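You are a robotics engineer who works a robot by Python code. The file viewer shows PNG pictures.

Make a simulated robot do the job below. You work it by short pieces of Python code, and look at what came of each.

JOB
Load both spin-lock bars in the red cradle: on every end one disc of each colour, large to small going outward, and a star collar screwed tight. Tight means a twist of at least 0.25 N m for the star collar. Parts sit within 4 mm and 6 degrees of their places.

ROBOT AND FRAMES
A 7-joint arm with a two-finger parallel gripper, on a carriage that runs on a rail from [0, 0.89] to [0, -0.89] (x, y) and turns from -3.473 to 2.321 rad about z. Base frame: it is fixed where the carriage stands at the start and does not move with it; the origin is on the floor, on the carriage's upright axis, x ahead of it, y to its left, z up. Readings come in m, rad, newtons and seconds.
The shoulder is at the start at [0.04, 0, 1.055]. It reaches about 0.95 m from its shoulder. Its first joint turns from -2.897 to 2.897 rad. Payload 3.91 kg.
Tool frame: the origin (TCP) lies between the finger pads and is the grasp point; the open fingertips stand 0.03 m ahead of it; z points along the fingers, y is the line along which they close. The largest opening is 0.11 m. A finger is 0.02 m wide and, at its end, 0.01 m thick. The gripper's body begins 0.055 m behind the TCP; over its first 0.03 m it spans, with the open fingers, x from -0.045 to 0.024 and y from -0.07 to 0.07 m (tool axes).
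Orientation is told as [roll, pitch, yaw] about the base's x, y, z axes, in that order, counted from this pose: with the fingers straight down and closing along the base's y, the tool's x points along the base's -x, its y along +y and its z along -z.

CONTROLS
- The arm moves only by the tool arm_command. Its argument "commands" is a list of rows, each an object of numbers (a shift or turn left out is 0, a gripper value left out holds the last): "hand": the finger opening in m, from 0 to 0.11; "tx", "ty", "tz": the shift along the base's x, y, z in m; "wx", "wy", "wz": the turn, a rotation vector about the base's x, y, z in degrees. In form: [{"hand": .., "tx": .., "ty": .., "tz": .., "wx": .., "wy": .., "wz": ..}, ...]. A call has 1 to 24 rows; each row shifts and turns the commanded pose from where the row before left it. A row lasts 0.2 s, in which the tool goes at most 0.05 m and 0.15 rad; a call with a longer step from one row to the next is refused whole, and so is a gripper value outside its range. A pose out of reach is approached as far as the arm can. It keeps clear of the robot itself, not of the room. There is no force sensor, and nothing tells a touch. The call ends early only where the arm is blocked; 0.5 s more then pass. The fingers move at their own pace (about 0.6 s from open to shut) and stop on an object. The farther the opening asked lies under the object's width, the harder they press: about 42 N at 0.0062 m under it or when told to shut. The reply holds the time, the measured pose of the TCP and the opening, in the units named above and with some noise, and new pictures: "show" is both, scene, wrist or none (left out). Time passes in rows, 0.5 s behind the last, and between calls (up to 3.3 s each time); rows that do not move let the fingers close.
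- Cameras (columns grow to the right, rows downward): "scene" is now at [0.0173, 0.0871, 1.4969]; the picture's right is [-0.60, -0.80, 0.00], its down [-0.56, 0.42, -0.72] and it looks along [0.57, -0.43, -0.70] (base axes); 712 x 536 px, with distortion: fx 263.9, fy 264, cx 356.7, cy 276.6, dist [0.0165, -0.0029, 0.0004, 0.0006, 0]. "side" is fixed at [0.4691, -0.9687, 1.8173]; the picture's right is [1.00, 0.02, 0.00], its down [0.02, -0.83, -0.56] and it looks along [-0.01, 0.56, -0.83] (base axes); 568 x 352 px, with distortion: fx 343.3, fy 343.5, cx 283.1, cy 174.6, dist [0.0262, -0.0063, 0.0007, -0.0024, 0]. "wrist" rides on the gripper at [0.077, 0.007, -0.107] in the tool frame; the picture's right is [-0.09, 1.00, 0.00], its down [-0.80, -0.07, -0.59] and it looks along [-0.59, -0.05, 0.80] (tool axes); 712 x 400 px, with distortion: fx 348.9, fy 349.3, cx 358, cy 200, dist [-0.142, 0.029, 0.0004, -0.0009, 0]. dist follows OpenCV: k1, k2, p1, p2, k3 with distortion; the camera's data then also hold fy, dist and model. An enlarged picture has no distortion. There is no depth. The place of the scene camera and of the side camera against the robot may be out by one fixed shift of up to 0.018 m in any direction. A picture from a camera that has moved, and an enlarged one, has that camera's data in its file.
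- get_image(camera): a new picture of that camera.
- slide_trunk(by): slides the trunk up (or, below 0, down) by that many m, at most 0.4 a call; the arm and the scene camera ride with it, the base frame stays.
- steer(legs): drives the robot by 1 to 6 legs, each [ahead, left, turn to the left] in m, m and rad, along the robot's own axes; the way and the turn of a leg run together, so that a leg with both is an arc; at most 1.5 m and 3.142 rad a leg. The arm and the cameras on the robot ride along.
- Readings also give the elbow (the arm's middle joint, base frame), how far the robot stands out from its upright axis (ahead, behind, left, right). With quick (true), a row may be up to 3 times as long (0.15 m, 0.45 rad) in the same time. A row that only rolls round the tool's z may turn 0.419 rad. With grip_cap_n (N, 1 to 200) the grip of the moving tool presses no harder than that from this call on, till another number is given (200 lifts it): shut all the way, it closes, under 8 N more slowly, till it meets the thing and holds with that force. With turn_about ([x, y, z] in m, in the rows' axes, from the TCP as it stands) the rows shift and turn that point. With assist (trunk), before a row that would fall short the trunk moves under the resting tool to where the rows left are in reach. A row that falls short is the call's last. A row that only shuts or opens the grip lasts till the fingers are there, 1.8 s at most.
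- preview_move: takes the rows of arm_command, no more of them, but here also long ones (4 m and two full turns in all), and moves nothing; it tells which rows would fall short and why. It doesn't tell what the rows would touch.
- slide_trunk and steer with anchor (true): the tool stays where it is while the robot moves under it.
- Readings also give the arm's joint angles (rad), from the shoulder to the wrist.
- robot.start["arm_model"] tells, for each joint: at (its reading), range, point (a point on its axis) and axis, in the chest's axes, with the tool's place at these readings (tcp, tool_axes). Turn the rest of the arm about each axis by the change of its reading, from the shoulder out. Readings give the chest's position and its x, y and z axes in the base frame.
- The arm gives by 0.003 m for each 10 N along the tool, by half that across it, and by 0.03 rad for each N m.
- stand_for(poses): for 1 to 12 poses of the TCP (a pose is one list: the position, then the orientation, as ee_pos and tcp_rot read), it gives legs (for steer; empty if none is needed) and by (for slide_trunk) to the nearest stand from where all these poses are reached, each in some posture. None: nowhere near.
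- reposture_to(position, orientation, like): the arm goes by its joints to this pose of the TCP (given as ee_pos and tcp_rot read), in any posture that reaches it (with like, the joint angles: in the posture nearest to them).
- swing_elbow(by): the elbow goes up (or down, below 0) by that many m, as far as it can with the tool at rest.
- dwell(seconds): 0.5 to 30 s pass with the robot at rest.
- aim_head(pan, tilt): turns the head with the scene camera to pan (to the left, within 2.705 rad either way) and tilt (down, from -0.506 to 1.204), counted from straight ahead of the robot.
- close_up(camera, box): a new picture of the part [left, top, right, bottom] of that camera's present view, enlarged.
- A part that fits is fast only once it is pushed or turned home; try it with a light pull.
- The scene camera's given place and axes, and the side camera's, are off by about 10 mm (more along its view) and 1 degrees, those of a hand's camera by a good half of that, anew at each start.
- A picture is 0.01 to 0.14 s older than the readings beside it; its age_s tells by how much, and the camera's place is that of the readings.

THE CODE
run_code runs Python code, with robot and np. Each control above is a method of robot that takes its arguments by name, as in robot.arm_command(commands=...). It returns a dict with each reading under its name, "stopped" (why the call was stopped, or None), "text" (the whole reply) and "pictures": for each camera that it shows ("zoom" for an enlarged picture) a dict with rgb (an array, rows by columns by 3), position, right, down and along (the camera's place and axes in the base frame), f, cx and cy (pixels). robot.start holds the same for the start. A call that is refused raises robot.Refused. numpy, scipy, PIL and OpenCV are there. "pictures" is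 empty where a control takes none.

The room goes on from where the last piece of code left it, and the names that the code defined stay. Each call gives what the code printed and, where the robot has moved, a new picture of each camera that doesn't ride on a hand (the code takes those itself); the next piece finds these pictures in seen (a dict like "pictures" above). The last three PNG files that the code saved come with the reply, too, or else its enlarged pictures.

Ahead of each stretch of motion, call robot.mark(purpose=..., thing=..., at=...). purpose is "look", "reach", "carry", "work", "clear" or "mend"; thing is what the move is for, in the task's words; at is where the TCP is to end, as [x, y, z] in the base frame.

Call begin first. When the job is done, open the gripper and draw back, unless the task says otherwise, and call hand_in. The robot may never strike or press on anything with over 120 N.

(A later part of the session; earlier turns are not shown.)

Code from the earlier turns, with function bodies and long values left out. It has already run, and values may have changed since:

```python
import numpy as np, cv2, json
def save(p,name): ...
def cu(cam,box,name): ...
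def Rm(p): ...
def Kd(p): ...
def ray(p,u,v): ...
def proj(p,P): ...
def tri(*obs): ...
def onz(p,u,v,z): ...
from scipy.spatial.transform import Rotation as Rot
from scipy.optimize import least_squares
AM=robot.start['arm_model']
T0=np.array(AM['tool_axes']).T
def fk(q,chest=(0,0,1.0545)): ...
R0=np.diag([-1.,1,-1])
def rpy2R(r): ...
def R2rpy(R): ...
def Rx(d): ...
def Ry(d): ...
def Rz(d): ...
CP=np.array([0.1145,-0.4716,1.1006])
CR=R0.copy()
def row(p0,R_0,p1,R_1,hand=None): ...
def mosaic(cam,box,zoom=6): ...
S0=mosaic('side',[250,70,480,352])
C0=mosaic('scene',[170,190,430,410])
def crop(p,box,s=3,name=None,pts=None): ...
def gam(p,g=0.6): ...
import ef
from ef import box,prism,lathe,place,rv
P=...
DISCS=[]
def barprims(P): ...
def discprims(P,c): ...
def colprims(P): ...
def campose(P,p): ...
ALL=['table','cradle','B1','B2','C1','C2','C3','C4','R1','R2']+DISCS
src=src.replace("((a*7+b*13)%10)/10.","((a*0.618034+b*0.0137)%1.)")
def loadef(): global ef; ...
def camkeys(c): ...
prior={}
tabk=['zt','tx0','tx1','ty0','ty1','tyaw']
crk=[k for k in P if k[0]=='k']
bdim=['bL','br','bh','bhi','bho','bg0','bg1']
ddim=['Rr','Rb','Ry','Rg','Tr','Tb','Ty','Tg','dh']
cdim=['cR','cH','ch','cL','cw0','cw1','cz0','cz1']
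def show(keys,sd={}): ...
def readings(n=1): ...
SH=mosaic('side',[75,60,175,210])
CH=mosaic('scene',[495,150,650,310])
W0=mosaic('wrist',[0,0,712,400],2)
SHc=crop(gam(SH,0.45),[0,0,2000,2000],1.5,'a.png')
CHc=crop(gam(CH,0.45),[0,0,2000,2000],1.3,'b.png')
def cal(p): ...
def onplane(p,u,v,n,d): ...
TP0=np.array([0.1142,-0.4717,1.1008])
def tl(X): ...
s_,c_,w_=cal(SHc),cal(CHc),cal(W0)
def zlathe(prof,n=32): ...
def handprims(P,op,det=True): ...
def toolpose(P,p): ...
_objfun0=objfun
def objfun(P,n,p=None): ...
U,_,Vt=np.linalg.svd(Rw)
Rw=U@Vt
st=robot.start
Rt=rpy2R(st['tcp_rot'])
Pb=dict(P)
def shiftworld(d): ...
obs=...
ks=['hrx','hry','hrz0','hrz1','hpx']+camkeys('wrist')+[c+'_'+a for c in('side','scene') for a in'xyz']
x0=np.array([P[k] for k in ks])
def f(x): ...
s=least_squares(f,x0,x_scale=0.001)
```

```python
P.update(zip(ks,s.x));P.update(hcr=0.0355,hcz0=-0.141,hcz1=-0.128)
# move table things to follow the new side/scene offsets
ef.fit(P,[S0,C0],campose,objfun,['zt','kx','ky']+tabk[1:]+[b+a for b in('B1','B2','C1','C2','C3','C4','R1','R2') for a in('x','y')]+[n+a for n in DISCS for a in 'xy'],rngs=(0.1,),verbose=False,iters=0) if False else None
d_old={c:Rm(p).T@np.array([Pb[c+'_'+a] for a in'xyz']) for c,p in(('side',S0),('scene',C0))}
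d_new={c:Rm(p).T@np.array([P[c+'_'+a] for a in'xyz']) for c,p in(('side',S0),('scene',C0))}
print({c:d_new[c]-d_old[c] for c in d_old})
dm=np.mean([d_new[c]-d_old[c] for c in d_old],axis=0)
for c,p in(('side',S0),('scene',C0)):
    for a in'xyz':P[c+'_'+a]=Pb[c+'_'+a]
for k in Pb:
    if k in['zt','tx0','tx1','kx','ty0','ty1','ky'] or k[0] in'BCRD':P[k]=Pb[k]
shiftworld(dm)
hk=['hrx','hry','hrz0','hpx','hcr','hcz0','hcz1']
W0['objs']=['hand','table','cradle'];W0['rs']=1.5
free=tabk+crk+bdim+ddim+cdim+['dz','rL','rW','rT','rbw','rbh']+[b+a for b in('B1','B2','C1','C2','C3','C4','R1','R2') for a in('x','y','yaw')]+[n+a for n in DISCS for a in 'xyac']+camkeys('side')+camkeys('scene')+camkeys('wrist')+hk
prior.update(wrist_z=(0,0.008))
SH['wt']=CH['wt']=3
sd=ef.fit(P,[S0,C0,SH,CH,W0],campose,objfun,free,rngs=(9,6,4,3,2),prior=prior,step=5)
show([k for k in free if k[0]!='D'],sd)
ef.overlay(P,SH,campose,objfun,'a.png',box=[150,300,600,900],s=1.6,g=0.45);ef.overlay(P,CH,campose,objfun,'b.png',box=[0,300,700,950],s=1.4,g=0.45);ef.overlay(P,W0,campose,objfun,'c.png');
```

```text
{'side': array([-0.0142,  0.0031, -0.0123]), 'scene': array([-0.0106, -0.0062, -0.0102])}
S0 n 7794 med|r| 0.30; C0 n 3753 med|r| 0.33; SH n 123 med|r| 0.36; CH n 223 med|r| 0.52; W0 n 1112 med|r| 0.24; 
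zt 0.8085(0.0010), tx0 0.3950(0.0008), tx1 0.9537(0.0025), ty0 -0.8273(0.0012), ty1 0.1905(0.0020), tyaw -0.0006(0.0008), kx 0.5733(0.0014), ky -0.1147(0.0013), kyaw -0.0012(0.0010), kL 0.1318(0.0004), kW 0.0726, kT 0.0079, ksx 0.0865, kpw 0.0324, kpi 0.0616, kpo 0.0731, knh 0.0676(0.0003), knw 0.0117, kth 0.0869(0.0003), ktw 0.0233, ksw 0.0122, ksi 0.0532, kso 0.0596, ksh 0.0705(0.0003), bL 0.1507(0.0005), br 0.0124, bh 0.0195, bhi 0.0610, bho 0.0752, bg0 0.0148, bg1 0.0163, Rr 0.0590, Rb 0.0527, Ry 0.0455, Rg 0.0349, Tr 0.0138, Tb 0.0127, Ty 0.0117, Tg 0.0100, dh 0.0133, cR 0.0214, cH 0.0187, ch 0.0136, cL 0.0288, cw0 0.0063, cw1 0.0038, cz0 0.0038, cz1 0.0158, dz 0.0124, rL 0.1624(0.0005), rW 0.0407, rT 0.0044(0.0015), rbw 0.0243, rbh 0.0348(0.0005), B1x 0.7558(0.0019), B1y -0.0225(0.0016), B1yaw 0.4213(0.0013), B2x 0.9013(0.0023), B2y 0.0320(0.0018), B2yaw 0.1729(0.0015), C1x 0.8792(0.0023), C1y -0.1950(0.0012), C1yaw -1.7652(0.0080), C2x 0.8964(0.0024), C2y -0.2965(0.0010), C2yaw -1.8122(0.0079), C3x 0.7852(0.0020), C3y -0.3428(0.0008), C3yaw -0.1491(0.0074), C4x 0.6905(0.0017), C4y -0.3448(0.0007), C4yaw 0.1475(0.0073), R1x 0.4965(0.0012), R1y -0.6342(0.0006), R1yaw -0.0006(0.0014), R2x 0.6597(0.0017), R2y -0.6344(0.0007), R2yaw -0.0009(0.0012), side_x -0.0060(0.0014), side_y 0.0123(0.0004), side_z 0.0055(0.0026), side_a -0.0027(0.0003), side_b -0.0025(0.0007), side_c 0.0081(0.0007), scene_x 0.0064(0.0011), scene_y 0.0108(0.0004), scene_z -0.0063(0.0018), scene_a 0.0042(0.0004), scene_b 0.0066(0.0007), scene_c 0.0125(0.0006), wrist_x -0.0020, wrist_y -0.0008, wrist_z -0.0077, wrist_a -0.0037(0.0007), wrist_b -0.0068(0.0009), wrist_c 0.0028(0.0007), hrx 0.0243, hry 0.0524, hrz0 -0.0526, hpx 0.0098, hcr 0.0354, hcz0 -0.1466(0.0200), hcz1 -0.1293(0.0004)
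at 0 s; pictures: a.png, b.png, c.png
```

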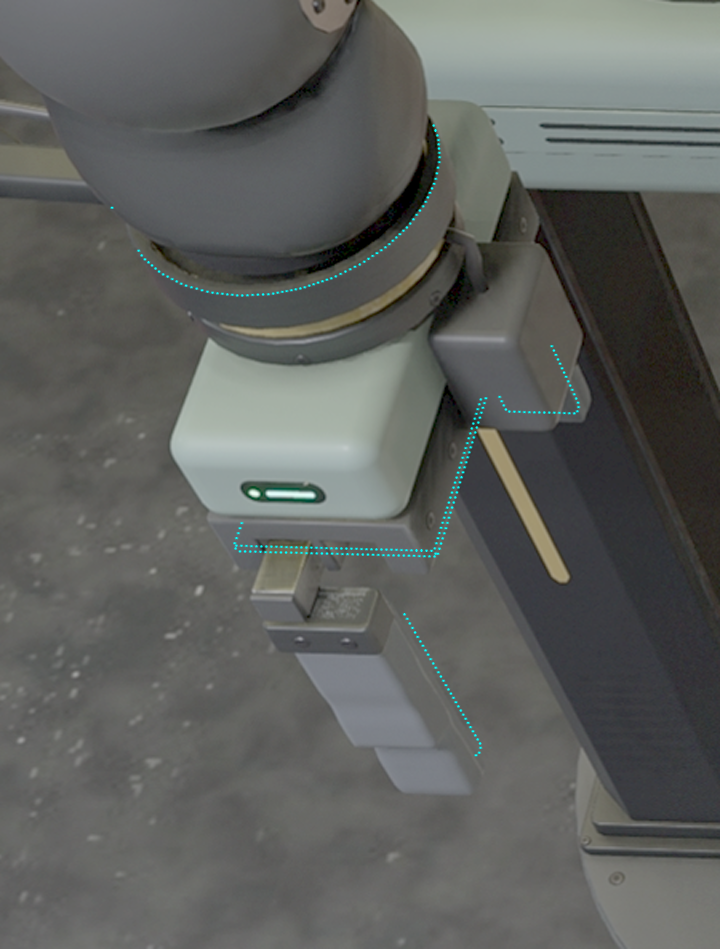

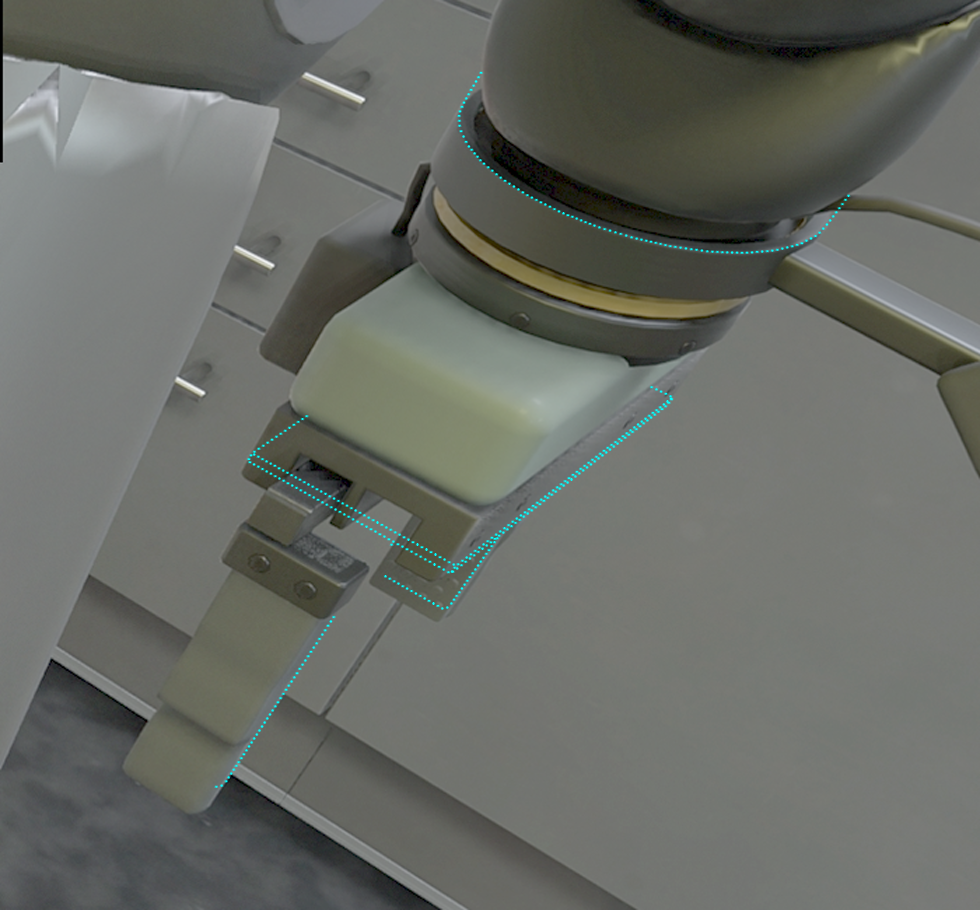

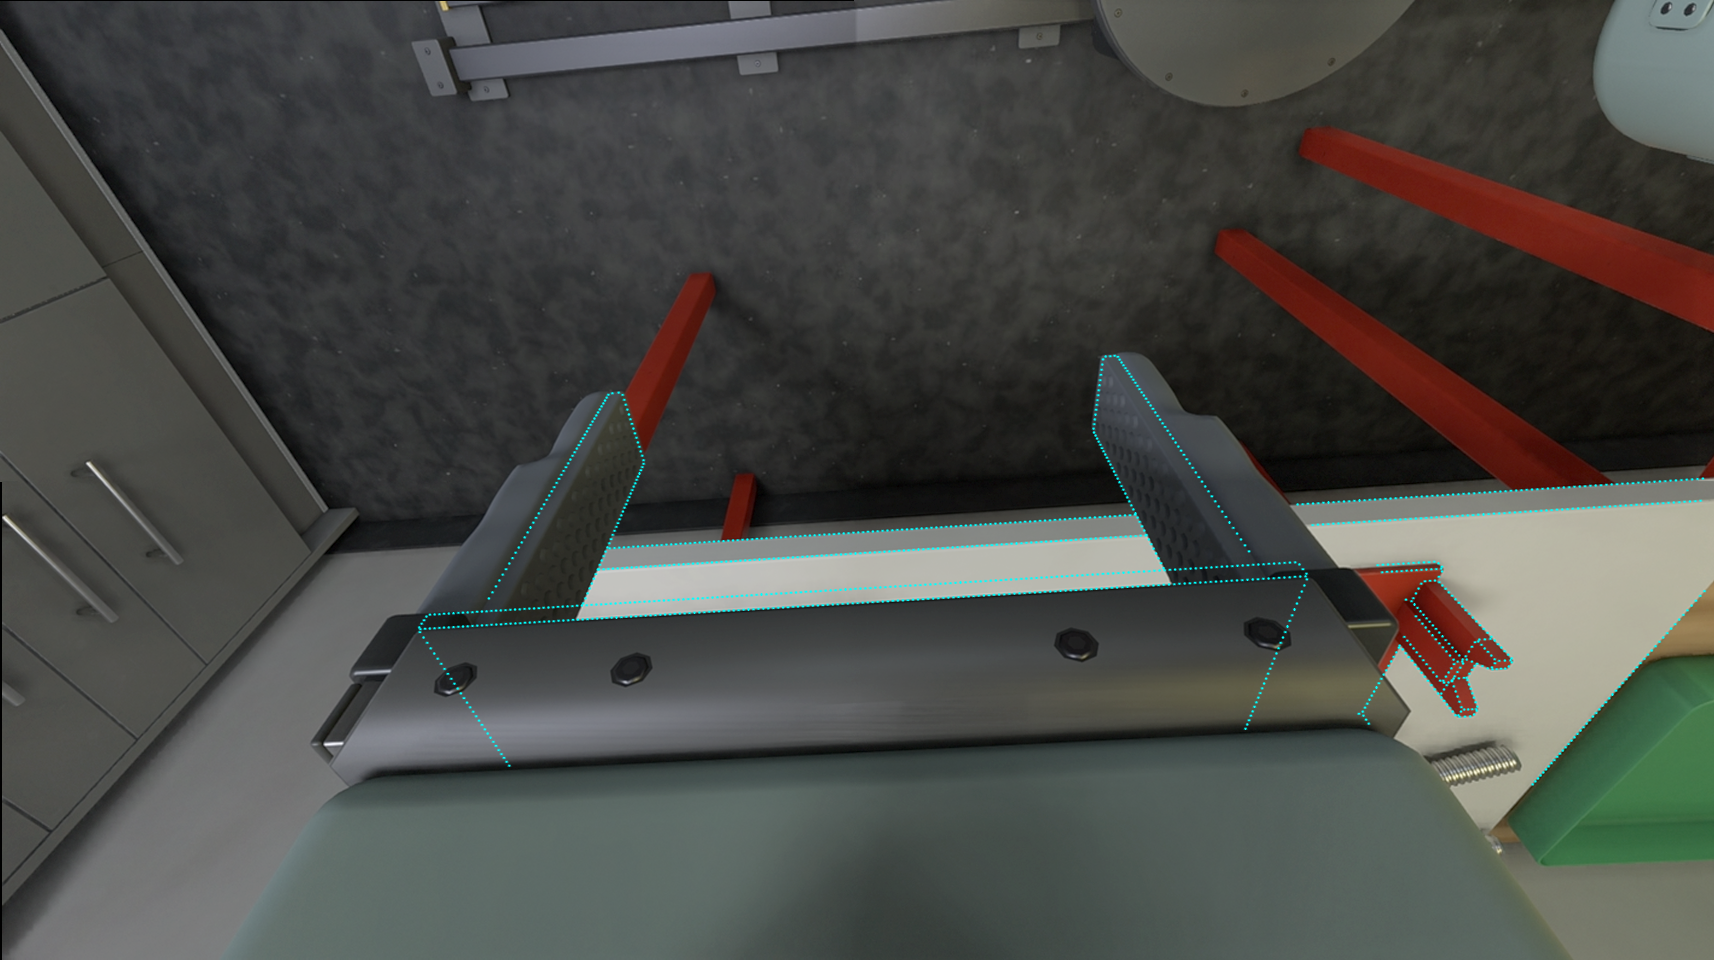

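```python
src=src.replace("verbose=True,iters=3):","verbose=True,iters=3,extra=None):").replace("""            for i,k in enumerate(free):
                m,sd=prior""","""            if extra is not None:
                Q.used=set();r=extra(Q);idx=[i for i,k in enumerate(free) if k in Q.used];J=np.zeros((len(r),len(idx)))
                for j,i in enumerate(idx):
                    k=free[i];v=Q[k];Q[k]=v+1e-5;J[:,j]=(extra(Q)-r)/1e-5;Q[k]=v
                Hs[np.ix_(idx,idx)]+=J.T@J;g[idx]+=J.T@r
            for i,k in enumerate(free):
                m,sd=prior""")
loadef()
P.update(hrx=0.023,hry=0.0541,hrz0=-0.0734,hrz1=-0.055,hpx=0.0091,hcr=0.0355,hcz0=-0.137,hcz1=-0.123)
_hp=handprims
def handprims(P,op):return [(a[0],a[1],'none') for a in _hp(P,op)]
def handpts(Q):
    r=[]
    for p,(a,b,c),uv in obs:
        X=np.array([a*Q['hrx'],b*Q['hry'],Q['hrz1'] if c else Q['hrz0']]) if c<2 else np.array([a*Q['hpx'],b*0.055,0.03])
        r+=list((ef.pj(p,*campose(Q,p),(TP0+R0@X)[None])[0]-uv)/2.)
    return np.array(r)
W0['objs']=['table','cradle'];W0['occ']=['hand']
hk=['hrx','hry','hrz0','hpx']
free=[k for k in free if k not in('hcr','hcz0','hcz1')]
sd=ef.fit(P,[S0,C0,W0],campose,objfun,free,rngs=(6,4,3,2),prior=prior,step=5,extra=handpts)
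show([k for k in free if k[0]!='D'],sd);print(handpts(P).round(1)*2)
```

```text
S0 n 7797 med|r| 0.29; C0 n 3743 med|r| 0.31; W0 n 641 med|r| 0.36; 
zt 0.8188(0.0012), tx0 0.3903(0.0012), tx1 0.9386(0.0030), ty0 -0.8202(0.0014), ty1 0.1784(0.0025), tyaw -0.0010(0.0015), kx 0.5652(0.0017), ky -0.1212(0.0016), kyaw -0.0013(0.0016), kL 0.1293(0.0005), kW 0.0712, kT 0.0076, ksx 0.0849(0.0003), kpw 0.0317, kpi 0.0604, kpo 0.0717, knh 0.0664(0.0004), knw 0.0115, kth 0.0850(0.0004), ktw 0.0229, ksw 0.0119, ksi 0.0521, kso 0.0585, ksh 0.0690(0.0004), bL 0.1479(0.0006), br 0.0122, bh 0.0191, bhi 0.0598, bho 0.0738(0.0003), bg0 0.0146, bg1 0.0160, Rr 0.0579, Rb 0.0517, Ry 0.0447, Rg 0.0343, Tr 0.0135, Tb 0.0125, Ty 0.0115, Tg 0.0098, dh 0.0131, cR 0.0210, cH 0.0183, ch 0.0133, cL 0.0283, cw0 0.0062, cw1 0.0037, cz0 0.0036, cz1 0.0154, dz 0.0119, rL 0.1595(0.0006), rW 0.0399, rT 0.0045(0.0015), rbw 0.0239, rbh 0.0340(0.0005), B1x 0.7443(0.0023), B1y -0.0307(0.0021), B1yaw 0.4213(0.0019), B2x 0.8871(0.0029), B2y 0.0227(0.0024), B2yaw 0.1729(0.0020), C1x 0.8655(0.0028), C1y -0.2000(0.0017), C1yaw -1.7650(0.0080), C2x 0.8823(0.0028), C2y -0.2995(0.0015), C2yaw -1.8124(0.0080), C3x 0.7731(0.0024), C3y -0.3450(0.0013), C3yaw -0.1492(0.0075), C4x 0.6801(0.0021), C4y -0.3470(0.0011), C4yaw 0.1472(0.0074), R1x 0.4896(0.0015), R1y -0.6308(0.0009), R1yaw -0.0010(0.0019), R2x 0.6498(0.0021), R2y -0.6310(0.0010), R2yaw -0.0013(0.0017), side_x -0.0128(0.0017), side_y 0.0088(0.0006), side_z 0.0181(0.0031), side_a -0.0026(0.0004), side_b -0.0032(0.0010), side_c 0.0081(0.0013), scene_x 0.0135(0.0016), scene_y 0.0077(0.0005), scene_z 0.0018(0.0022), scene_a 0.0037(0.0006), scene_b 0.0070(0.0012), scene_c 0.0121(0.0011), wrist_x -0.0018, wrist_y -0.0006, wrist_z -0.0093(0.0005), wrist_a 0.0013(0.0010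), wrist_b -0.0054(0.0014), wrist_c 0.0024(0.0013), hrx 0.0229, hry 0.0541(0.0003), hrz0 -0.0735, hpx 0.0091
[ 3.2 -1.2 -1.6 -1.2 -3.2  1.4  0.6 -0.   1.4  2.  -5.6  3.   2.4 -3.4  1.  -3.  -5.8  4.6  0.2  1.2  1.2 -1.8  2.8 -2.8  1.  -0.8 -0.4 -0.4  2.6
  0.2 -1.6  1.8  1.6  0.6 -0.6 -2.8]
at 0 s; pictures: none, as the robot has not moved
```

```python
def interp(a,b,t):
    return a[0]+(b[0]-a[0])*t, rv(Rot.from_matrix(b[1]@a[1].T).as_rotvec()*t)@a[1]
def W(p,R=None,v=0.047,b=0.0,hand=None):return dict(p=np.array(p,float),R=R,v=v,b=b,hand=hand)
def dist(a,b):return max(np.linalg.norm(a[0]-b[0]),0.33*Rot.from_matrix(b[1]@a[1].T).magnitude())
def plan(wps,start=None,acc=0.03):
    ps=[start or (CP,CR)]
    for w in wps:ps.append((w['p'],ps[-1][1] if w['R'] is None else w['R']))
    L=[max(dist(a,b),1e-6) for a,b in zip(ps,ps[1:])];n=len(wps)
    bl=[0]+[min(wps[k]['b'],L[k]*(0.5 if k>0 and wps[k-1]['b']>0 else 0.95),L[k+1]*(0.5 if wps[k+1]['b']>0 else 0.95)) for k in range(n-1)]+[0]
    D=[ps[0]];V=[0.];S=[0]
    for k in range(n):
        for t in np.linspace(bl[k]/L[k],1-bl[k+1]/L[k],41)[1:]:D.append(interp(ps[k],ps[k+1],t));V.append(wps[k]['v']);S.append(k)
        if bl[k+1]>0:
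            a=interp(ps[k],ps[k+1],1-bl[k+1]/L[k]);c=interp(ps[k+1],ps[k+2],bl[k+1]/L[k+1])
            for t in np.linspace(0,1,31)[1:]:
                D.append(interp(interp(a,ps[k+1],t),interp(ps[k+1],c,t),t));V.append(wps[k]['v']*(1-t)+wps[k+1]['v']*t);S.append(k if t<0.5 else k+1)
        else:V[-1]=min(V[-1],0.004)
    l=np.array([dist(a,b) for a,b in zip(D,D[1:])]);V=np.array(V);V[0]=0.008
    for i in range(1,len(V)):V[i]=min(V[i],np.sqrt(V[i-1]**2+2*acc*l[i-1]))
    for i in range(len(V)-2,-1,-1):V[i]=min(V[i],np.sqrt(V[i+1]**2+2*acc*l[i]))
    T=np.r_[0,np.cumsum(l/((V[1:]+V[:-1])/2))];N=max(1,int(np.ceil(T[-1]-1e-6)));out=[]
    for t in np.linspace(0,T[-1],N+1)[1:]:
        i=min(max(np.searchsorted(T,t),1),len(T)-1);u=(t-T[i-1])/max(T[i]-T[i-1],1e-12)
        p,R=interp(D[i-1],D[i],min(u,1));out.append((p,R,wps[S[i]]['hand']))
    out[-1]=(ps[-1][0],ps[-1][1],out[-1][2])
    return out
def torows(tr,start=None):
    p,R=start or (CP,CR);rows=[]
    for q,S,h in tr:rows.append(row(p,R,q,S,h));p,R=q,S
    return rows
LOG=[];last=robot.start
def after(r,quiet=False):
    global last
    last=r;ep=np.array(r['ee_pos']);R=rpy2R(r['tcp_rot']);e=ep-CP;er=Rot.from_matrix(R@CR.T).as_rotvec()
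    LOG.append(dict(CP=CP.copy(),CR=CR.copy(),ep=ep,R=R,q=np.array(r['joint angles']),op=r['opening'],t=r['t'],chest=r['chest position'],base=r['robot x, y, heading']))
    if not quiet or r['stopped']:print('t %.1f'%r['t'],'cmd',CP,'err mm',(e*1000).round(1),'mrad',(er*1000).round(1),'open',r['opening'],'q',np.array(r['joint angles']).round(2),'STOP '+str(r['stopped']) if r['stopped'] else '')
def run(tr,check=True,quiet=False,**kw):
    global CP,CR
    n=int(np.ceil(len(tr)/24));m=int(np.ceil(len(tr)/n))
    for i in range(0,len(tr),m):
        part=tr[i:i+m];rows=torows(part)
        if check:
            t=robot.preview_move(commands=rows)['text']
            if 'every row is in reach' not in t:raise RuntimeError(t)
        r=robot.arm_command(commands=rows,**kw);CP,CR=part[-1][0].copy(),part[-1][1].copy();after(r,quiet)
        if r['stopped']:print(r['text']);raise RuntimeError('stopped')
    return r
def hold(h=None,n=1,at=None):
    p,R=at or (CP,CR);return [(p.copy(),R.copy(),h)]*n
def end(tr):return tr[-1][0],tr[-1][1]
def mark(purpose,thing,at):robot.mark(purpose=purpose,thing=thing,at=[float(v) for v in at])
Rg=Rz(np.degrees(P['B1yaw'])-90)@R0
pre=np.array([P['B1x']-0.015,P['B1y'],0.955])
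tr=plan([W([0.50,-0.17,1.05],Rz(-50)@R0,b=0.15,hand=0.06),W(pre,Rg)])
print(len(tr))
mark('reach','near spin-lock bar',pre)
r=run(tr,show='wrist');print(r['text']);save(r['pictures']['wrist'],'a.png')
```

```text
18
t 4.0 cmd [ 0.7293 -0.0307  0.955 ] err mm [ 2.1 -1.   0.5] mrad [-3.   1.9 -2.5] open 0.06 q [-0.13  1.02 -0.43  0.9   0.37  1.29  0.94] 
t: 4.0
ee_pos: [0.7314, -0.0317, 0.9555]
tcp_rot: [-0.003, -0.002, -1.152]
opening: 0.06
joint angles: [-0.134, 1.018, -0.429, 0.895, 0.374, 1.293, 0.941]
elbow: [0.381, 0.0314, 1.2287]
joints allow a turn about the tool's z of: [2.269, -4.363]
trunk travel left (down, up): [-0.5, 0.09]
robot x, y, heading: [0.0029, 0.001, -0.001]
stands out: [0.792, 0.209, 1.1, 1.1]
chest position: [-0.0005, 0.0004, 1.0549]
chest axes: [[1.0, 0.0, -0.0001], [0.0, 1.0, -0.0001], [0.0001, 0.0001, 1.0]]
head pan, tilt: [-0.639, 0.773]
at 4 s; pictures: scene, side, a.png
```

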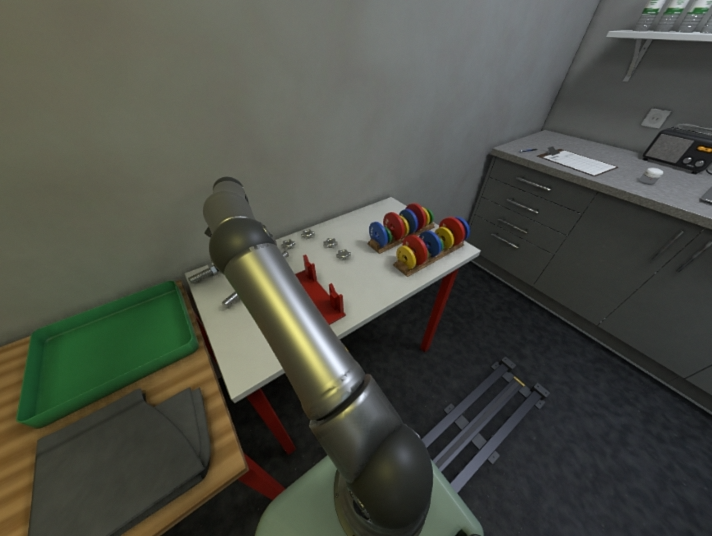

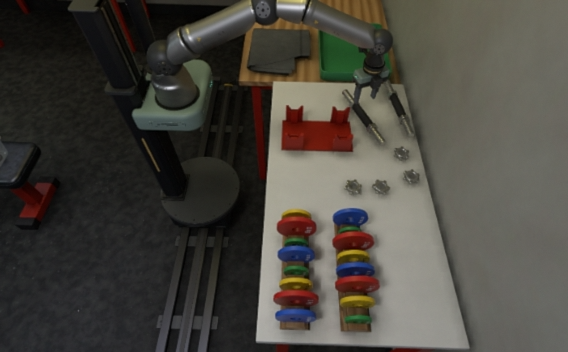

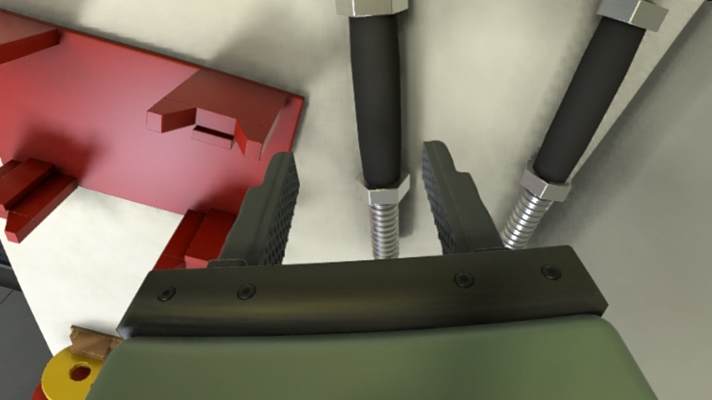

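```python
def mountrep(p,r):
    Rt=rpy2R(r['tcp_rot']);Rw=Rm(p);return Rt.T@(p['position']-np.array(r['ee_pos'])),Rw@Rt
print(*mountrep(r['pictures']['wrist'],r))
print('fk',fk(np.array(r['joint angles']),r['chest position'])[0],R2rpy(fk(np.array(r['joint angles']))[1]))
W1=mosaic('wrist',[0,0,712,400],2);print(W1['position'],r['pictures']['wrist']['position'])
print(*mountrep(W1,r))
print(seen['scene']['position'],seen['scene']['along'],seen['scene']['right'])
C1=mosaic('scene',[270,190,490,350]);S1=mosaic('side',[340,20,435,150])
save(gam(W1,.8),'a.png');save(gam(C1,.8),'b.png');S1c=crop(gam(S1,0.5),[0,0,600,900],2,'c.png')
```

```text
[ 0.0788  0.0049 -0.1051] [[-0.087   0.9962 -0.0002]
 [-0.8026 -0.0703 -0.5924]
 [-0.5901 -0.0515  0.8056]]
fk [ 0.7305 -0.0308  0.9548] [-0.0027 -0.0017 -1.1506]
[0.704  0.0426 1.0604] [0.704  0.0426 1.0604]
[ 0.0788  0.0049 -0.1051] [[-0.087   0.9962 -0.0002]
 [-0.8026 -0.0703 -0.5924]
 [-0.5901 -0.0515  0.8056]]
[0.0174 0.0872 1.4974] [ 0.5747 -0.4269 -0.6982] [-0.5962 -0.8028  0.0001]
at 4 s; pictures: a.png, b.png, c.png
```

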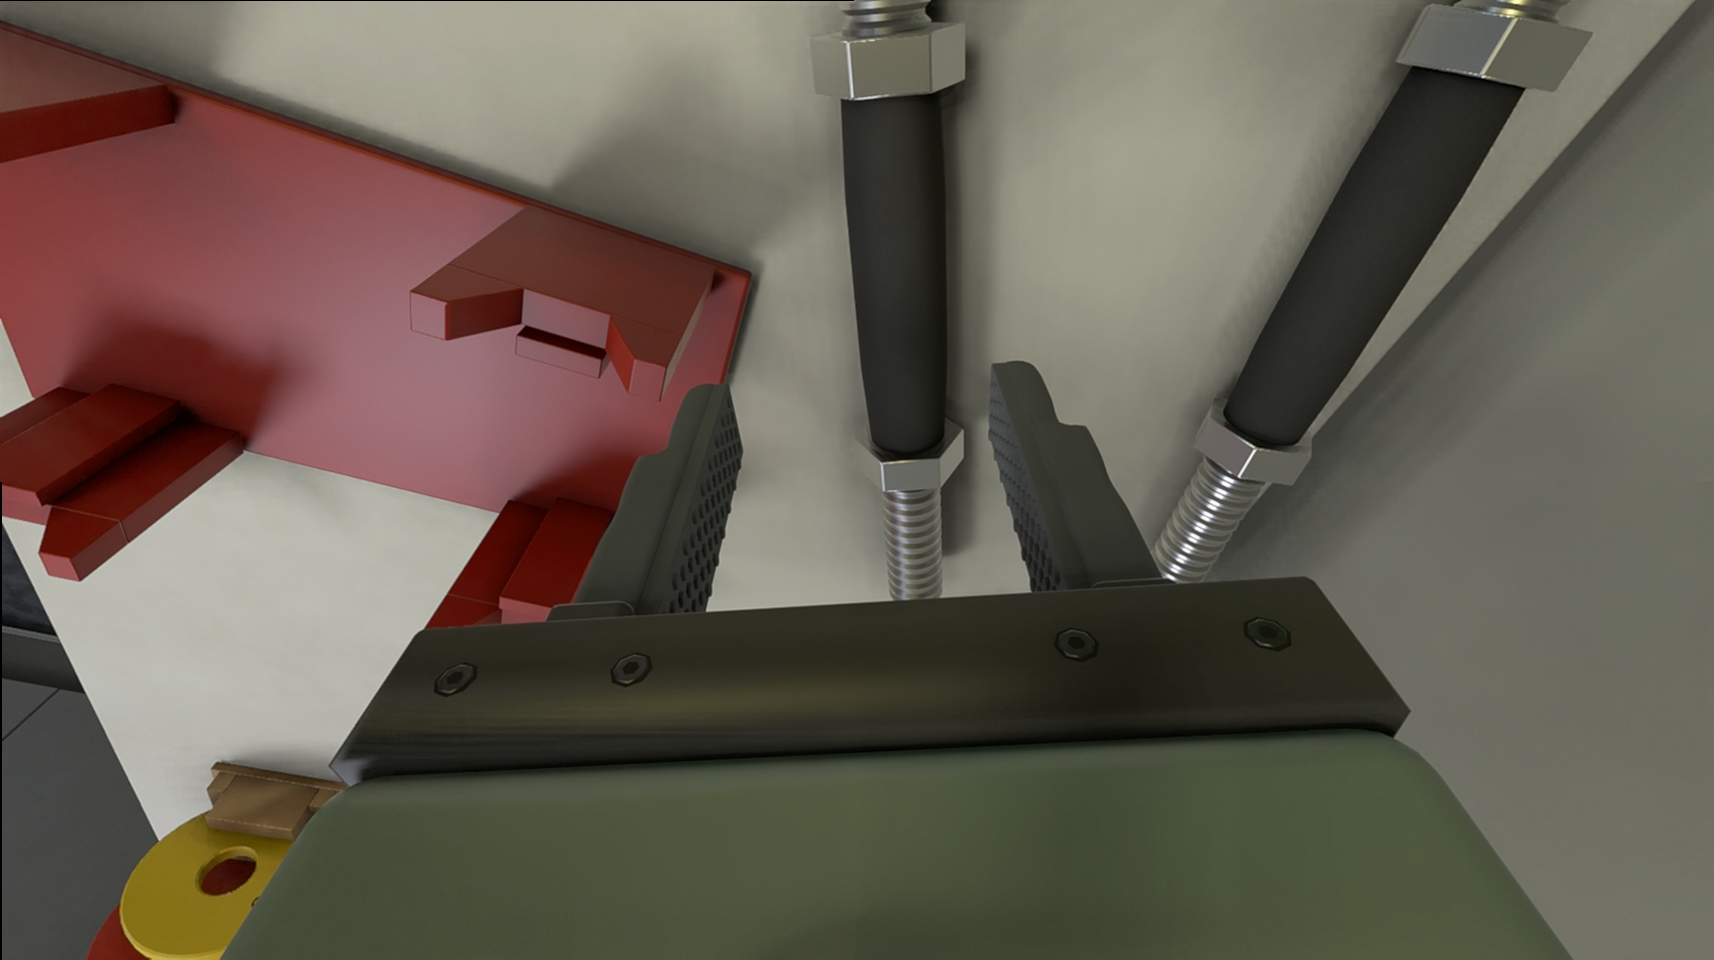

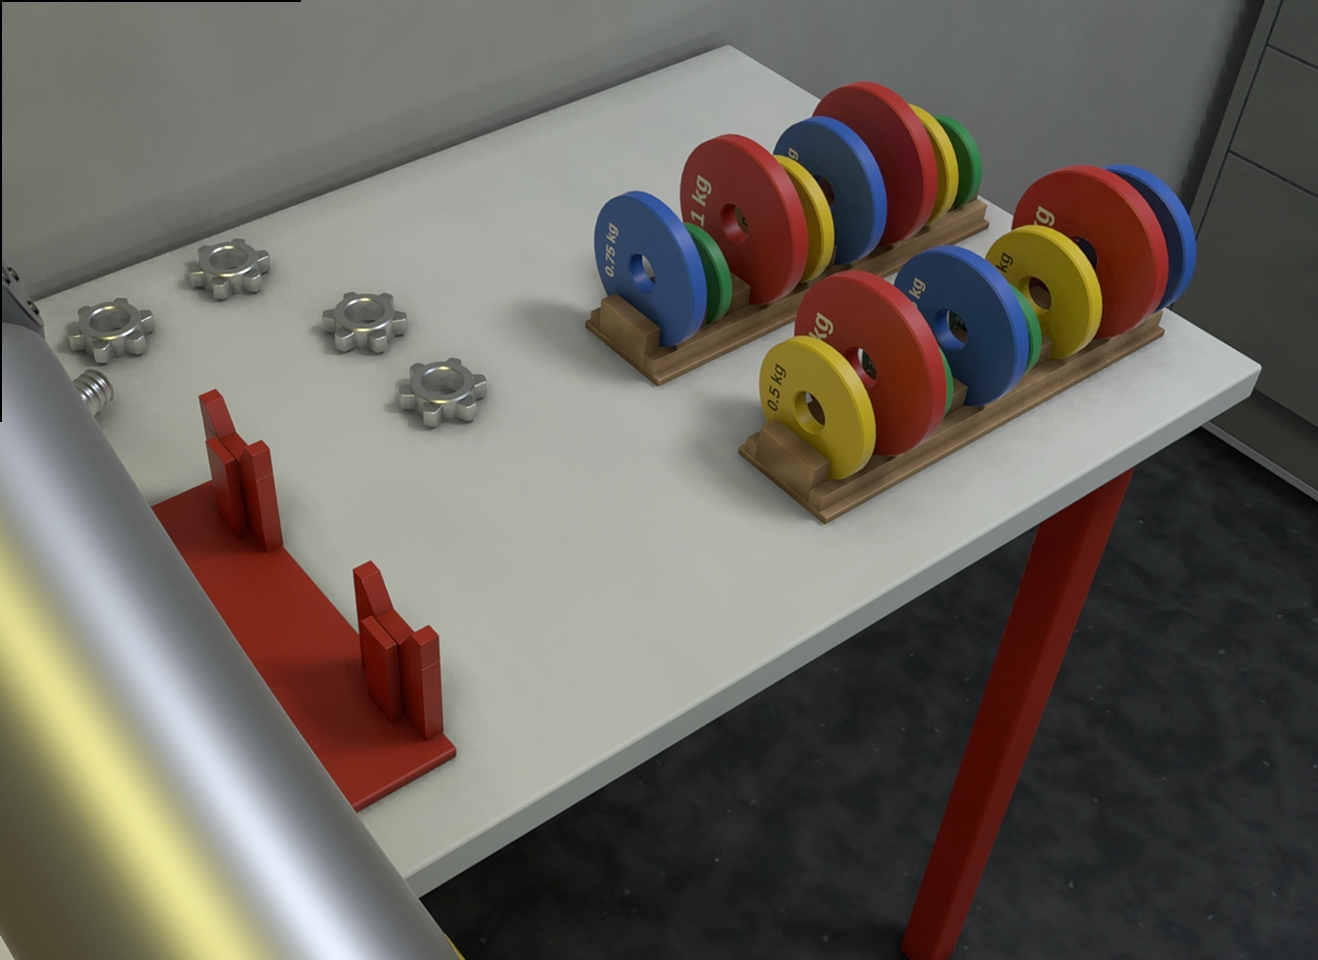

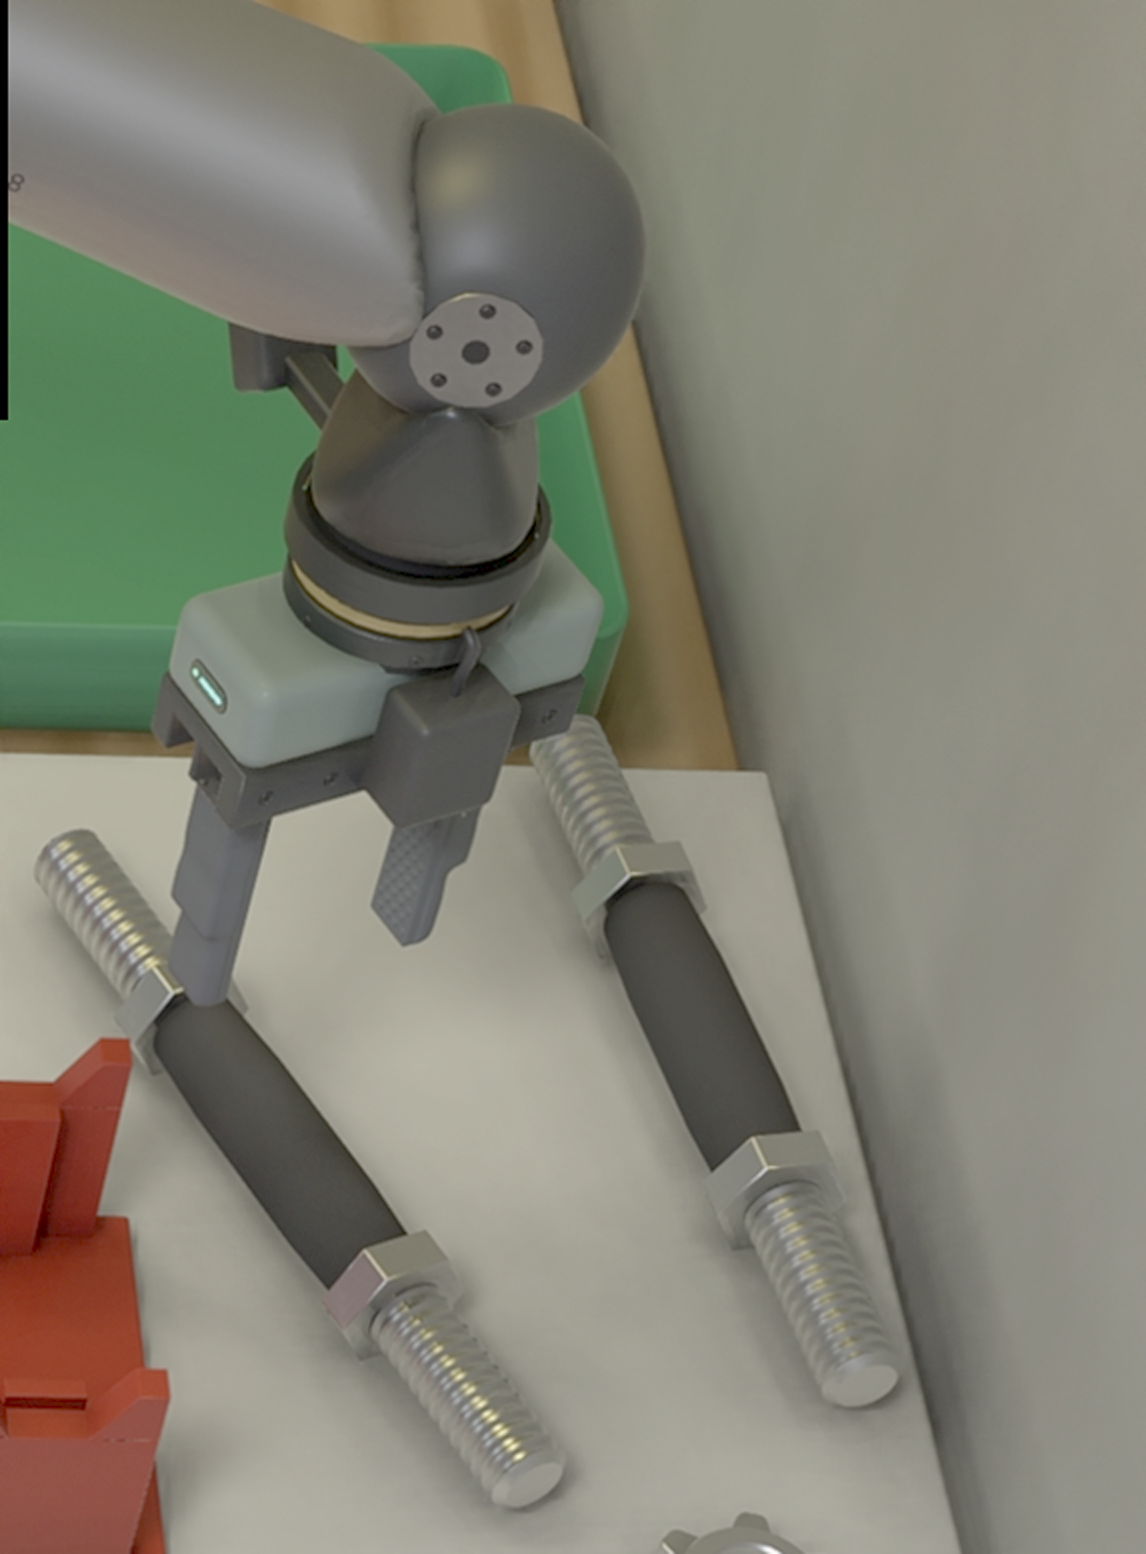

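```python
MP=np.array([0.077,0.007,-0.107]);MR=np.array([[-0.0871,0.9962,-0.0005],[-0.8019,-0.0704,-0.5933],[-0.5911,-0.0513,0.8050]]);U,_,Vt=np.linalg.svd(MR);MR=U@Vt
def tcp_of(p):
    R=Rm(p);U,_,Vt=np.linalg.svd(R);R=U@Vt;Rt=R.T@MR;return np.array(p['position'])-Rt@MP,Rt
for p in(SH,CH,W0,SHc,CHc):p.update(tcp=tcp_of(W0),op=0.11)
for p in(W1,S1,S1c,C1):p.update(tcp=tcp_of(W1),op=0.06)
print(tcp_of(W0)[0],R2rpy(tcp_of(W0)[1]),tcp_of(W1)[0],R2rpy(tcp_of(W1)[1]))
obs+=[(S1c,(1,-1,0),(165,672)),(S1c,(1,-1,1),(152,724)),(S1c,(-1,-1,0),(243,768)),(S1c,(-1,-1,1),(229,828)),(S1c,(-1,1,0),(583,675)),(S1c,(-1,1,1),(571,729)),(S1c,(1,1,2),(371,906)),(S1c,(-1,1,2),(403,945)),
(W1,(1,-1,2),(727,384)),(W1,(1,1,2),(993,363)),(W1,(-1,-1,2),(744,450)),(W1,(-1,1,2),(988,430))]
def handpts(Q):
    r=[]
    for p,(a,b,c),uv in obs:
        X=np.array([a*Q['hrx'],b*Q['hry'],Q['hrz1'] if c else Q['hrz0']]) if c<2 else np.array([a*Q['hpx'],b*p['op']/2,0.03])
        t,R=p['tcp'];r+=list((ef.pj(p,*campose(Q,p),(t+R@X)[None])[0]-uv)/2.)
    return np.array(r)
def addshot(p,name,sp=0.0004,sr=0.0008):
    p['shot']=name;p['name']=name;p['pivot']=np.array(p['position'])
    for a in'xyzabc':P[name+'_'+a]=0.;prior[name+'_'+a]=(0,sp if a in'xyz' else sr)
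    return camkeys(name)
W1.update(objs=['table','cradle','B1','B2','R1','D10y','D11r'],occ=['hand'],name='W1',rs=1.5)
C1.update(objs=[n for n in ALL if n[0]!='B'],name='C1');m=np.ones(C1['rgb'].shape[:2],np.uint8);cv2.fillPoly(m,[np.array([[0,240],[130,370],[130,440],[490,960],[0,960]])],0);C1['mask']=m>0
k1=addshot(W1,'W1',0.02,0.02)
W1['objs']=['cradle','B1','B2']
ef.fit(P,[W1],campose,objfun,k1,rngs=(25,15,8,4,2),prior=prior,step=8);show(k1)
ef.overlay(P,W1,campose,objfun,'a.png',names=['table','cradle','B1','B2','R1','D10y','D11r']);
```

```text
[ 0.1127 -0.4715  1.1007] [-0.0009 -0.0005 -0.    ] [ 0.7286 -0.0308  0.9535] [-0.0032 -0.0008 -1.152 ]
W1 n 1164 med|r| 0.25; 
W1_x 0.0022, W1_y 0.0001, W1_z 0.0027, W1_a 0.0017, W1_b 0.0017, W1_c -0.0008
at 4 s; pictures: a.png
```

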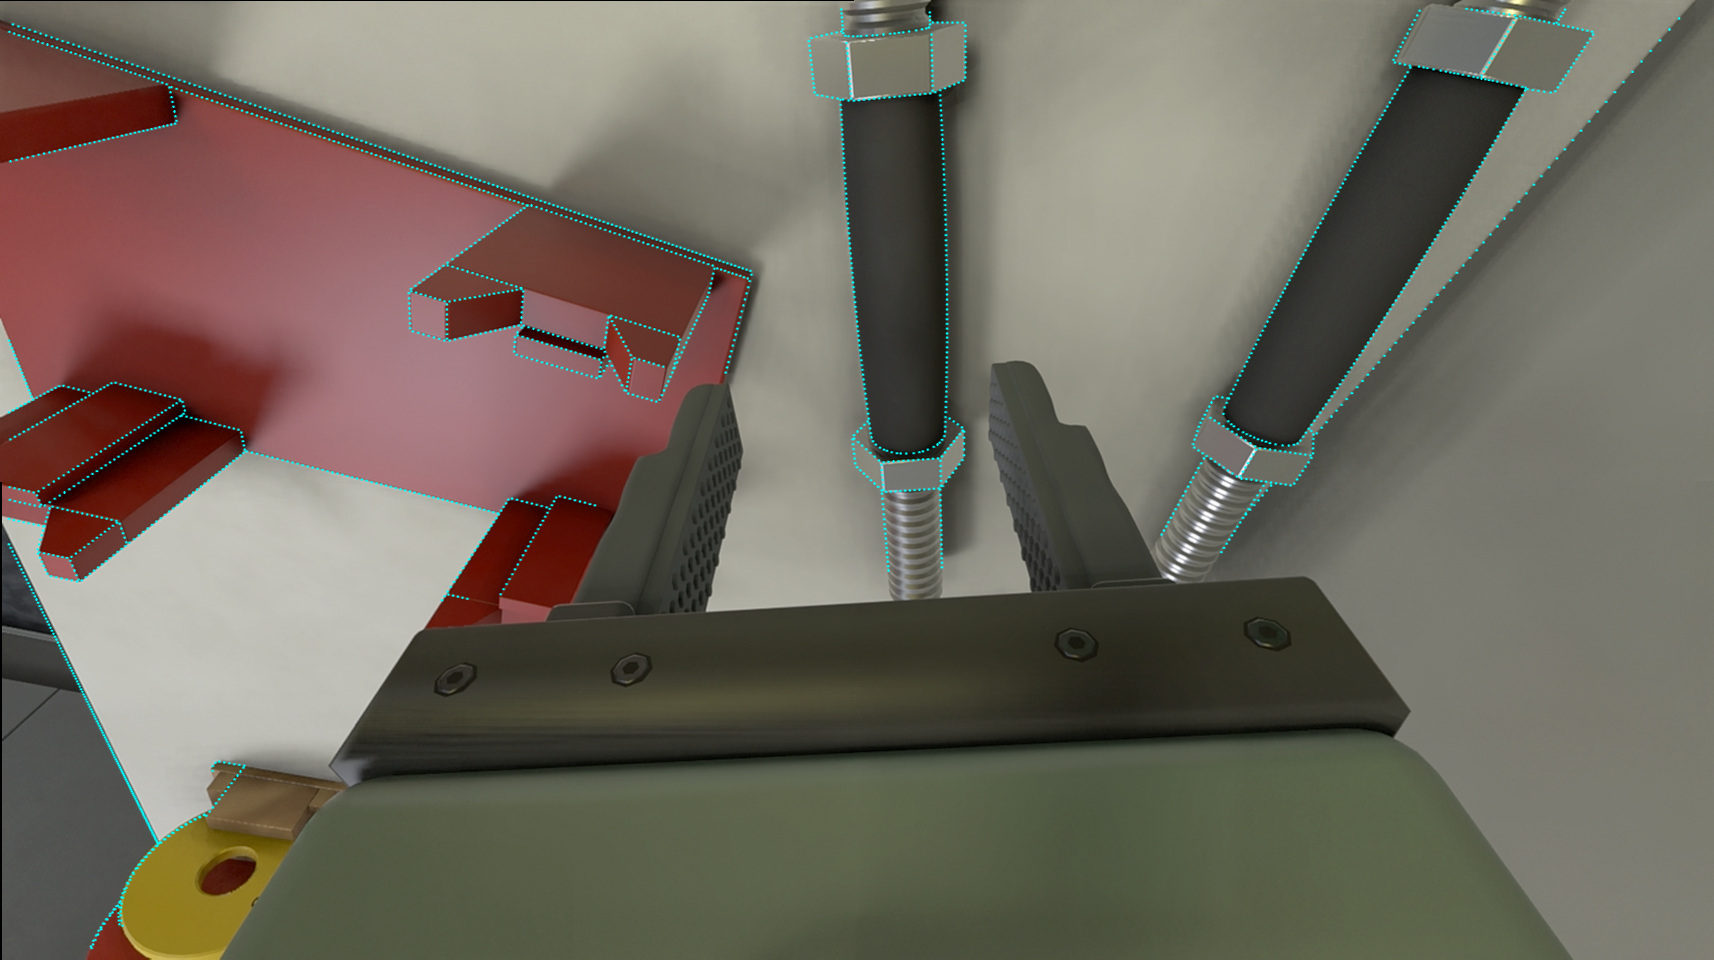

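```python
def toolpose(P,p):
    t,R=p['tcp'];w=p.get('hw',p if 'shot' in p and p['cam']=='wrist' else None)
    if w is not None:
        s=w['shot'];d=rv([P[s+'_a'],P[s+'_b'],P[s+'_c']]);pv=w['pivot']
        return pv+d@(t-pv)+np.array([P[s+'_x'],P[s+'_y'],P[s+'_z']]),d@R
    return t,R
def handpts(Q):
    r=[]
    for p,(a,b,c),uv in obs:
        X=np.array([a*Q['hrx'],b*Q['hry'],Q['hrz1'] if c else Q['hrz0']]) if c<2 else np.array([a*Q['hpx'],b*p['op']/2,0.03])
        t,R=toolpose(Q,p);r+=list((ef.pj(p,*campose(Q,p),(t+R@X)[None])[0]-uv)/2.)
    return np.array(r)
def shotprior(p,r,sp=0.0007,sr=0.001):
    # prior mean: halfway between the camera's reported pose and the tool reading
    t,R=tcp_of(p);e=(np.array(r['ee_pos'])-t)/2;er=Rot.from_matrix(rpy2R(r['tcp_rot'])@R.T).as_rotvec()/2
    for i,a in enumerate('xyz'):prior[p['shot']+'_'+a]=(e[i],sp)
    for i,a in enumerate('abc'):prior[p['shot']+'_'+a]=(er[i],sr)
k0=addshot(W0,'W0');W0['pivot']=W0['tcp'][0];shotprior(W0,robot.start);shotprior(W1,r)
for p in(SH,CH,SHc,CHc):p['hw']=W0
for p in(S1,S1c):p['hw']=W1
kc1=addshot(C1,'sC1',0.0004,0.0003)
W1['objs']=['table','cradle','B1','B2']
for n in DISCS:prior.update({n+'a':(0,0.01),n+'c':(0,0.005)})
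free2=free+k0+k1+kc1+[n+'z' for n in DISCS]
for n in DISCS:prior[n+'z']=(0,0.002)
sd=ef.fit(P,[S0,C0,W0,W1,C1],campose,objfun,free2,rngs=(5,3,2,2),prior=prior,step=5,extra=handpts)
show([k for k in free2 if k[0]!='D'],sd);print(handpts(P).round(1)*2)
for n in DISCS:show([n+a for a in 'xyzac'])
print(toolpose(P,W1)[0],toolpose(P,W0)[0])
```

```text
S0 n 7806 med|r| 0.30; C0 n 3720 med|r| 0.32; W0 n 641 med|r| 0.34; W1 n 2152 med|r| 0.22; sC1 n 4090 med|r| 0.22; 
zt 0.8182(0.0006), tx0 0.3891(0.0006), tx1 0.9370(0.0008), ty0 -0.8198(0.0010), ty1 0.1783(0.0008), tyaw -0.0001(0.0009), kx 0.5640(0.0005), ky -0.1206(0.0005), kyaw -0.0011(0.0009), kL 0.1292, kW 0.0712, kT 0.0078, ksx 0.0849, kpw 0.0317, kpi 0.0606, kpo 0.0716, knh 0.0660, knw 0.0116, kth 0.0852, ktw 0.0231, ksw 0.0119, ksi 0.0521, kso 0.0585, ksh 0.0691, bL 0.1478, br 0.0122, bh 0.0190, bhi 0.0599, bho 0.0738, bg0 0.0145, bg1 0.0160, Rr 0.0577, Rb 0.0518, Ry 0.0448, Rg 0.0347, Tr 0.0135, Tb 0.0124, Ty 0.0115, Tg 0.0099, dh 0.0131, cR 0.0210, cH 0.0184, ch 0.0133, cL 0.0282, cw0 0.0061, cw1 0.0037, cz0 0.0037, cz1 0.0156, dz 0.0111(0.0005), rL 0.1593, rW 0.0397, rT 0.0058(0.0008), rbw 0.0239, rbh 0.0341, B1x 0.7429(0.0007), B1y -0.0302(0.0006), B1yaw 0.4215(0.0012), B2x 0.8856(0.0008), B2y 0.0232(0.0007), B2yaw 0.1735(0.0013), C1x 0.8640(0.0007), C1y -0.1994(0.0007), C1yaw -1.7657(0.0074), C2x 0.8809(0.0008), C2y -0.2988(0.0007), C2yaw -1.8136(0.0070), C3x 0.7719(0.0007), C3y -0.3444(0.0006), C3yaw -0.1470(0.0065), C4x 0.6790(0.0006), C4y -0.3464(0.0006), C4yaw 0.1463(0.0063), R1x 0.4890(0.0006), R1y -0.6303(0.0007), R1yaw -0.0008(0.0014), R2x 0.6488(0.0007), R2y -0.6304(0.0007), R2yaw -0.0005(0.0012), side_x -0.0128(0.0009), side_y 0.0089(0.0006), side_z 0.0195(0.0014), side_a -0.0027(0.0003), side_b -0.0024(0.0007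), side_c 0.0086(0.0008), scene_x 0.0131(0.0008), scene_y 0.0086(0.0006), scene_z 0.0013(0.0009), scene_a 0.0039(0.0004), scene_b 0.0064(0.0007), scene_c 0.0131(0.0006), wrist_x -0.0016, wrist_y -0.0017, wrist_z -0.0108, wrist_a 0.0007(0.0008), wrist_b -0.0043(0.0009), wrist_c 0.0030(0.0009), hrx 0.0228, hry 0.0545, hrz0 -0.0737, hpx 0.0092, W0_x 0.0009(0.0006), W0_y 0.0000(0.0006), W0_z -0.0001(0.0005), W0_a 0.0005(0.0007), W0_b 0.0006(0.0008), W0_c 0.0007(0.0007), W1_x 0.0012(0.0006), W1_y -0.0006(0.0006), W1_z 0.0013(0.0005), W1_a -0.0008(0.0008), W1_b 0.0002(0.0007), W1_c -0.0004(0.0007), sC1_x 0.0000, sC1_y -0.0000, sC1_z -0.0000, sC1_a -0.0000, sC1_b 0.0001, sC1_c 0.0001
[ 3.4 -1.8 -1.8 -1.8 -3.6  1.4  1.2 -0.   0.2  1.8 -7.8  2.6  0.6 -3.   0.2 -2.6 -5.8  4.4 -1.   0.4 -0.4 -1.8  2.4 -2.2  2.  -0.6 -1.2 -0.2  3.6
  0.8 -2.4  2.6  0.8  0.  -1.  -3.2 -0.8 -0.8  0.6 -0.   1.8  5.   2.8 -2.6  1.2  0.8 -4.  -0.6 -1.4 -2.2 -2.2 -2.   4.  -0.4 -3.6  1.2  1.2 -1.2
 -0.8  1.8]
D10yx 0.4891, D10yy -0.4902, D10yz -0.0006, D10ya -0.0008, D10yc -0.0012
D11rx 0.4890, D11ry -0.5300, D11rz 0.0019, D11ra -0.0003, D11rc -0.0006
D12gx 0.4891, D12gy -0.5702, D12gz -0.0019, D12ga -0.0003, D12gc -0.0011
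D13bx 0.4891, D13by -0.6100, D13bz 0.0006, D13ba 0.0001, D13bc 0.0001
D14gx 0.4890, D14gy -0.6500, D14gz -0.0019, D14ga 0.0010, D14gc -0.0004
D15yx 0.4890, D15yy -0.6899, D15yz -0.0005, D15ya -0.0000, D15yc -0.0004
D16rx 0.4889, D16ry -0.7299, D16rz 0.0019, D16ra -0.0001, D16rc -0.0007
D17bx 0.4891, D17by -0.7698, D17bz 0.0006, D17ba 0.0007, D17bc -0.0002
D20bx 0.6487, D20by -0.4903, D20bz 0.0007, D20ba 0.0003, D20bc -0.0002
D21gx 0.6487, D21gy -0.5301, D21gz -0.0020, D21ga 0.0005, D21gc -0.0001
D22rx 0.6487, D22ry -0.5701, D22rz 0.0019, D22ra 0.0006, D22rc -0.0013
D23yx 0.6488, D23yy -0.6101, D23yz -0.0005, D23ya -0.0008, D23yc -0.0011
D24bx 0.6488, D24by -0.6501, D24bz 0.0008, D24ba 0.0003, D24bc -0.0016
D25rx 0.6487, D25ry -0.6900, D25rz 0.0018, D25ra 0.0001, D25rc -0.0008
D26yx 0.6488, D26yy -0.7300, D26yz -0.0006, D26ya 0.0007, D26yc -0.0007
D27gx 0.6490, D27gy -0.7700, D27gz -0.0021, D27ga -0.0006, D27gc 0.0002
[ 0.7298 -0.0315  0.9548] [ 0.1136 -0.4715  1.1006]
at 4 s; pictures: none, as the robot has not moved
```

```python
zt=P['zt'];ZB=zt+P['knh']+P['bh']
XA,XB,YK=P['kx']-P['ksx'],P['kx']+P['ksx'],P['ky']
Rg=Rz(np.degrees(P['B1yaw'])-90)@R0
g=np.array([P['B1x']-0.0004,P['B1y']+0.0004,zt+P['bh']+0.015])
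tr=plan([W(g+[0,0,0.055],Rg,b=0.03,hand=0.05),W(g,v=0.025)])
mark('reach','near spin-lock bar',g)
tr+=hold(None,1,end(tr))+hold(0.0,1,end(tr))
r=run(tr)
Wg=robot.get_image(camera='wrist')['pictures']['wrist'];save(Wg,'a.png');print(tcp_of(Wg)[0]-CP)
```

```text
t 5.7 cmd [ 0.7425 -0.0298  0.8522] err mm [ 2.2  0.4 -0.5] mrad [-2.6  1.  -2.7] open 0.0304 q [-0.12  1.18 -0.39  0.86  0.39  1.16  0.94] 
[-0.0007  0.0013  0.0008]
at 6 s; pictures: scene, side, a.png
```

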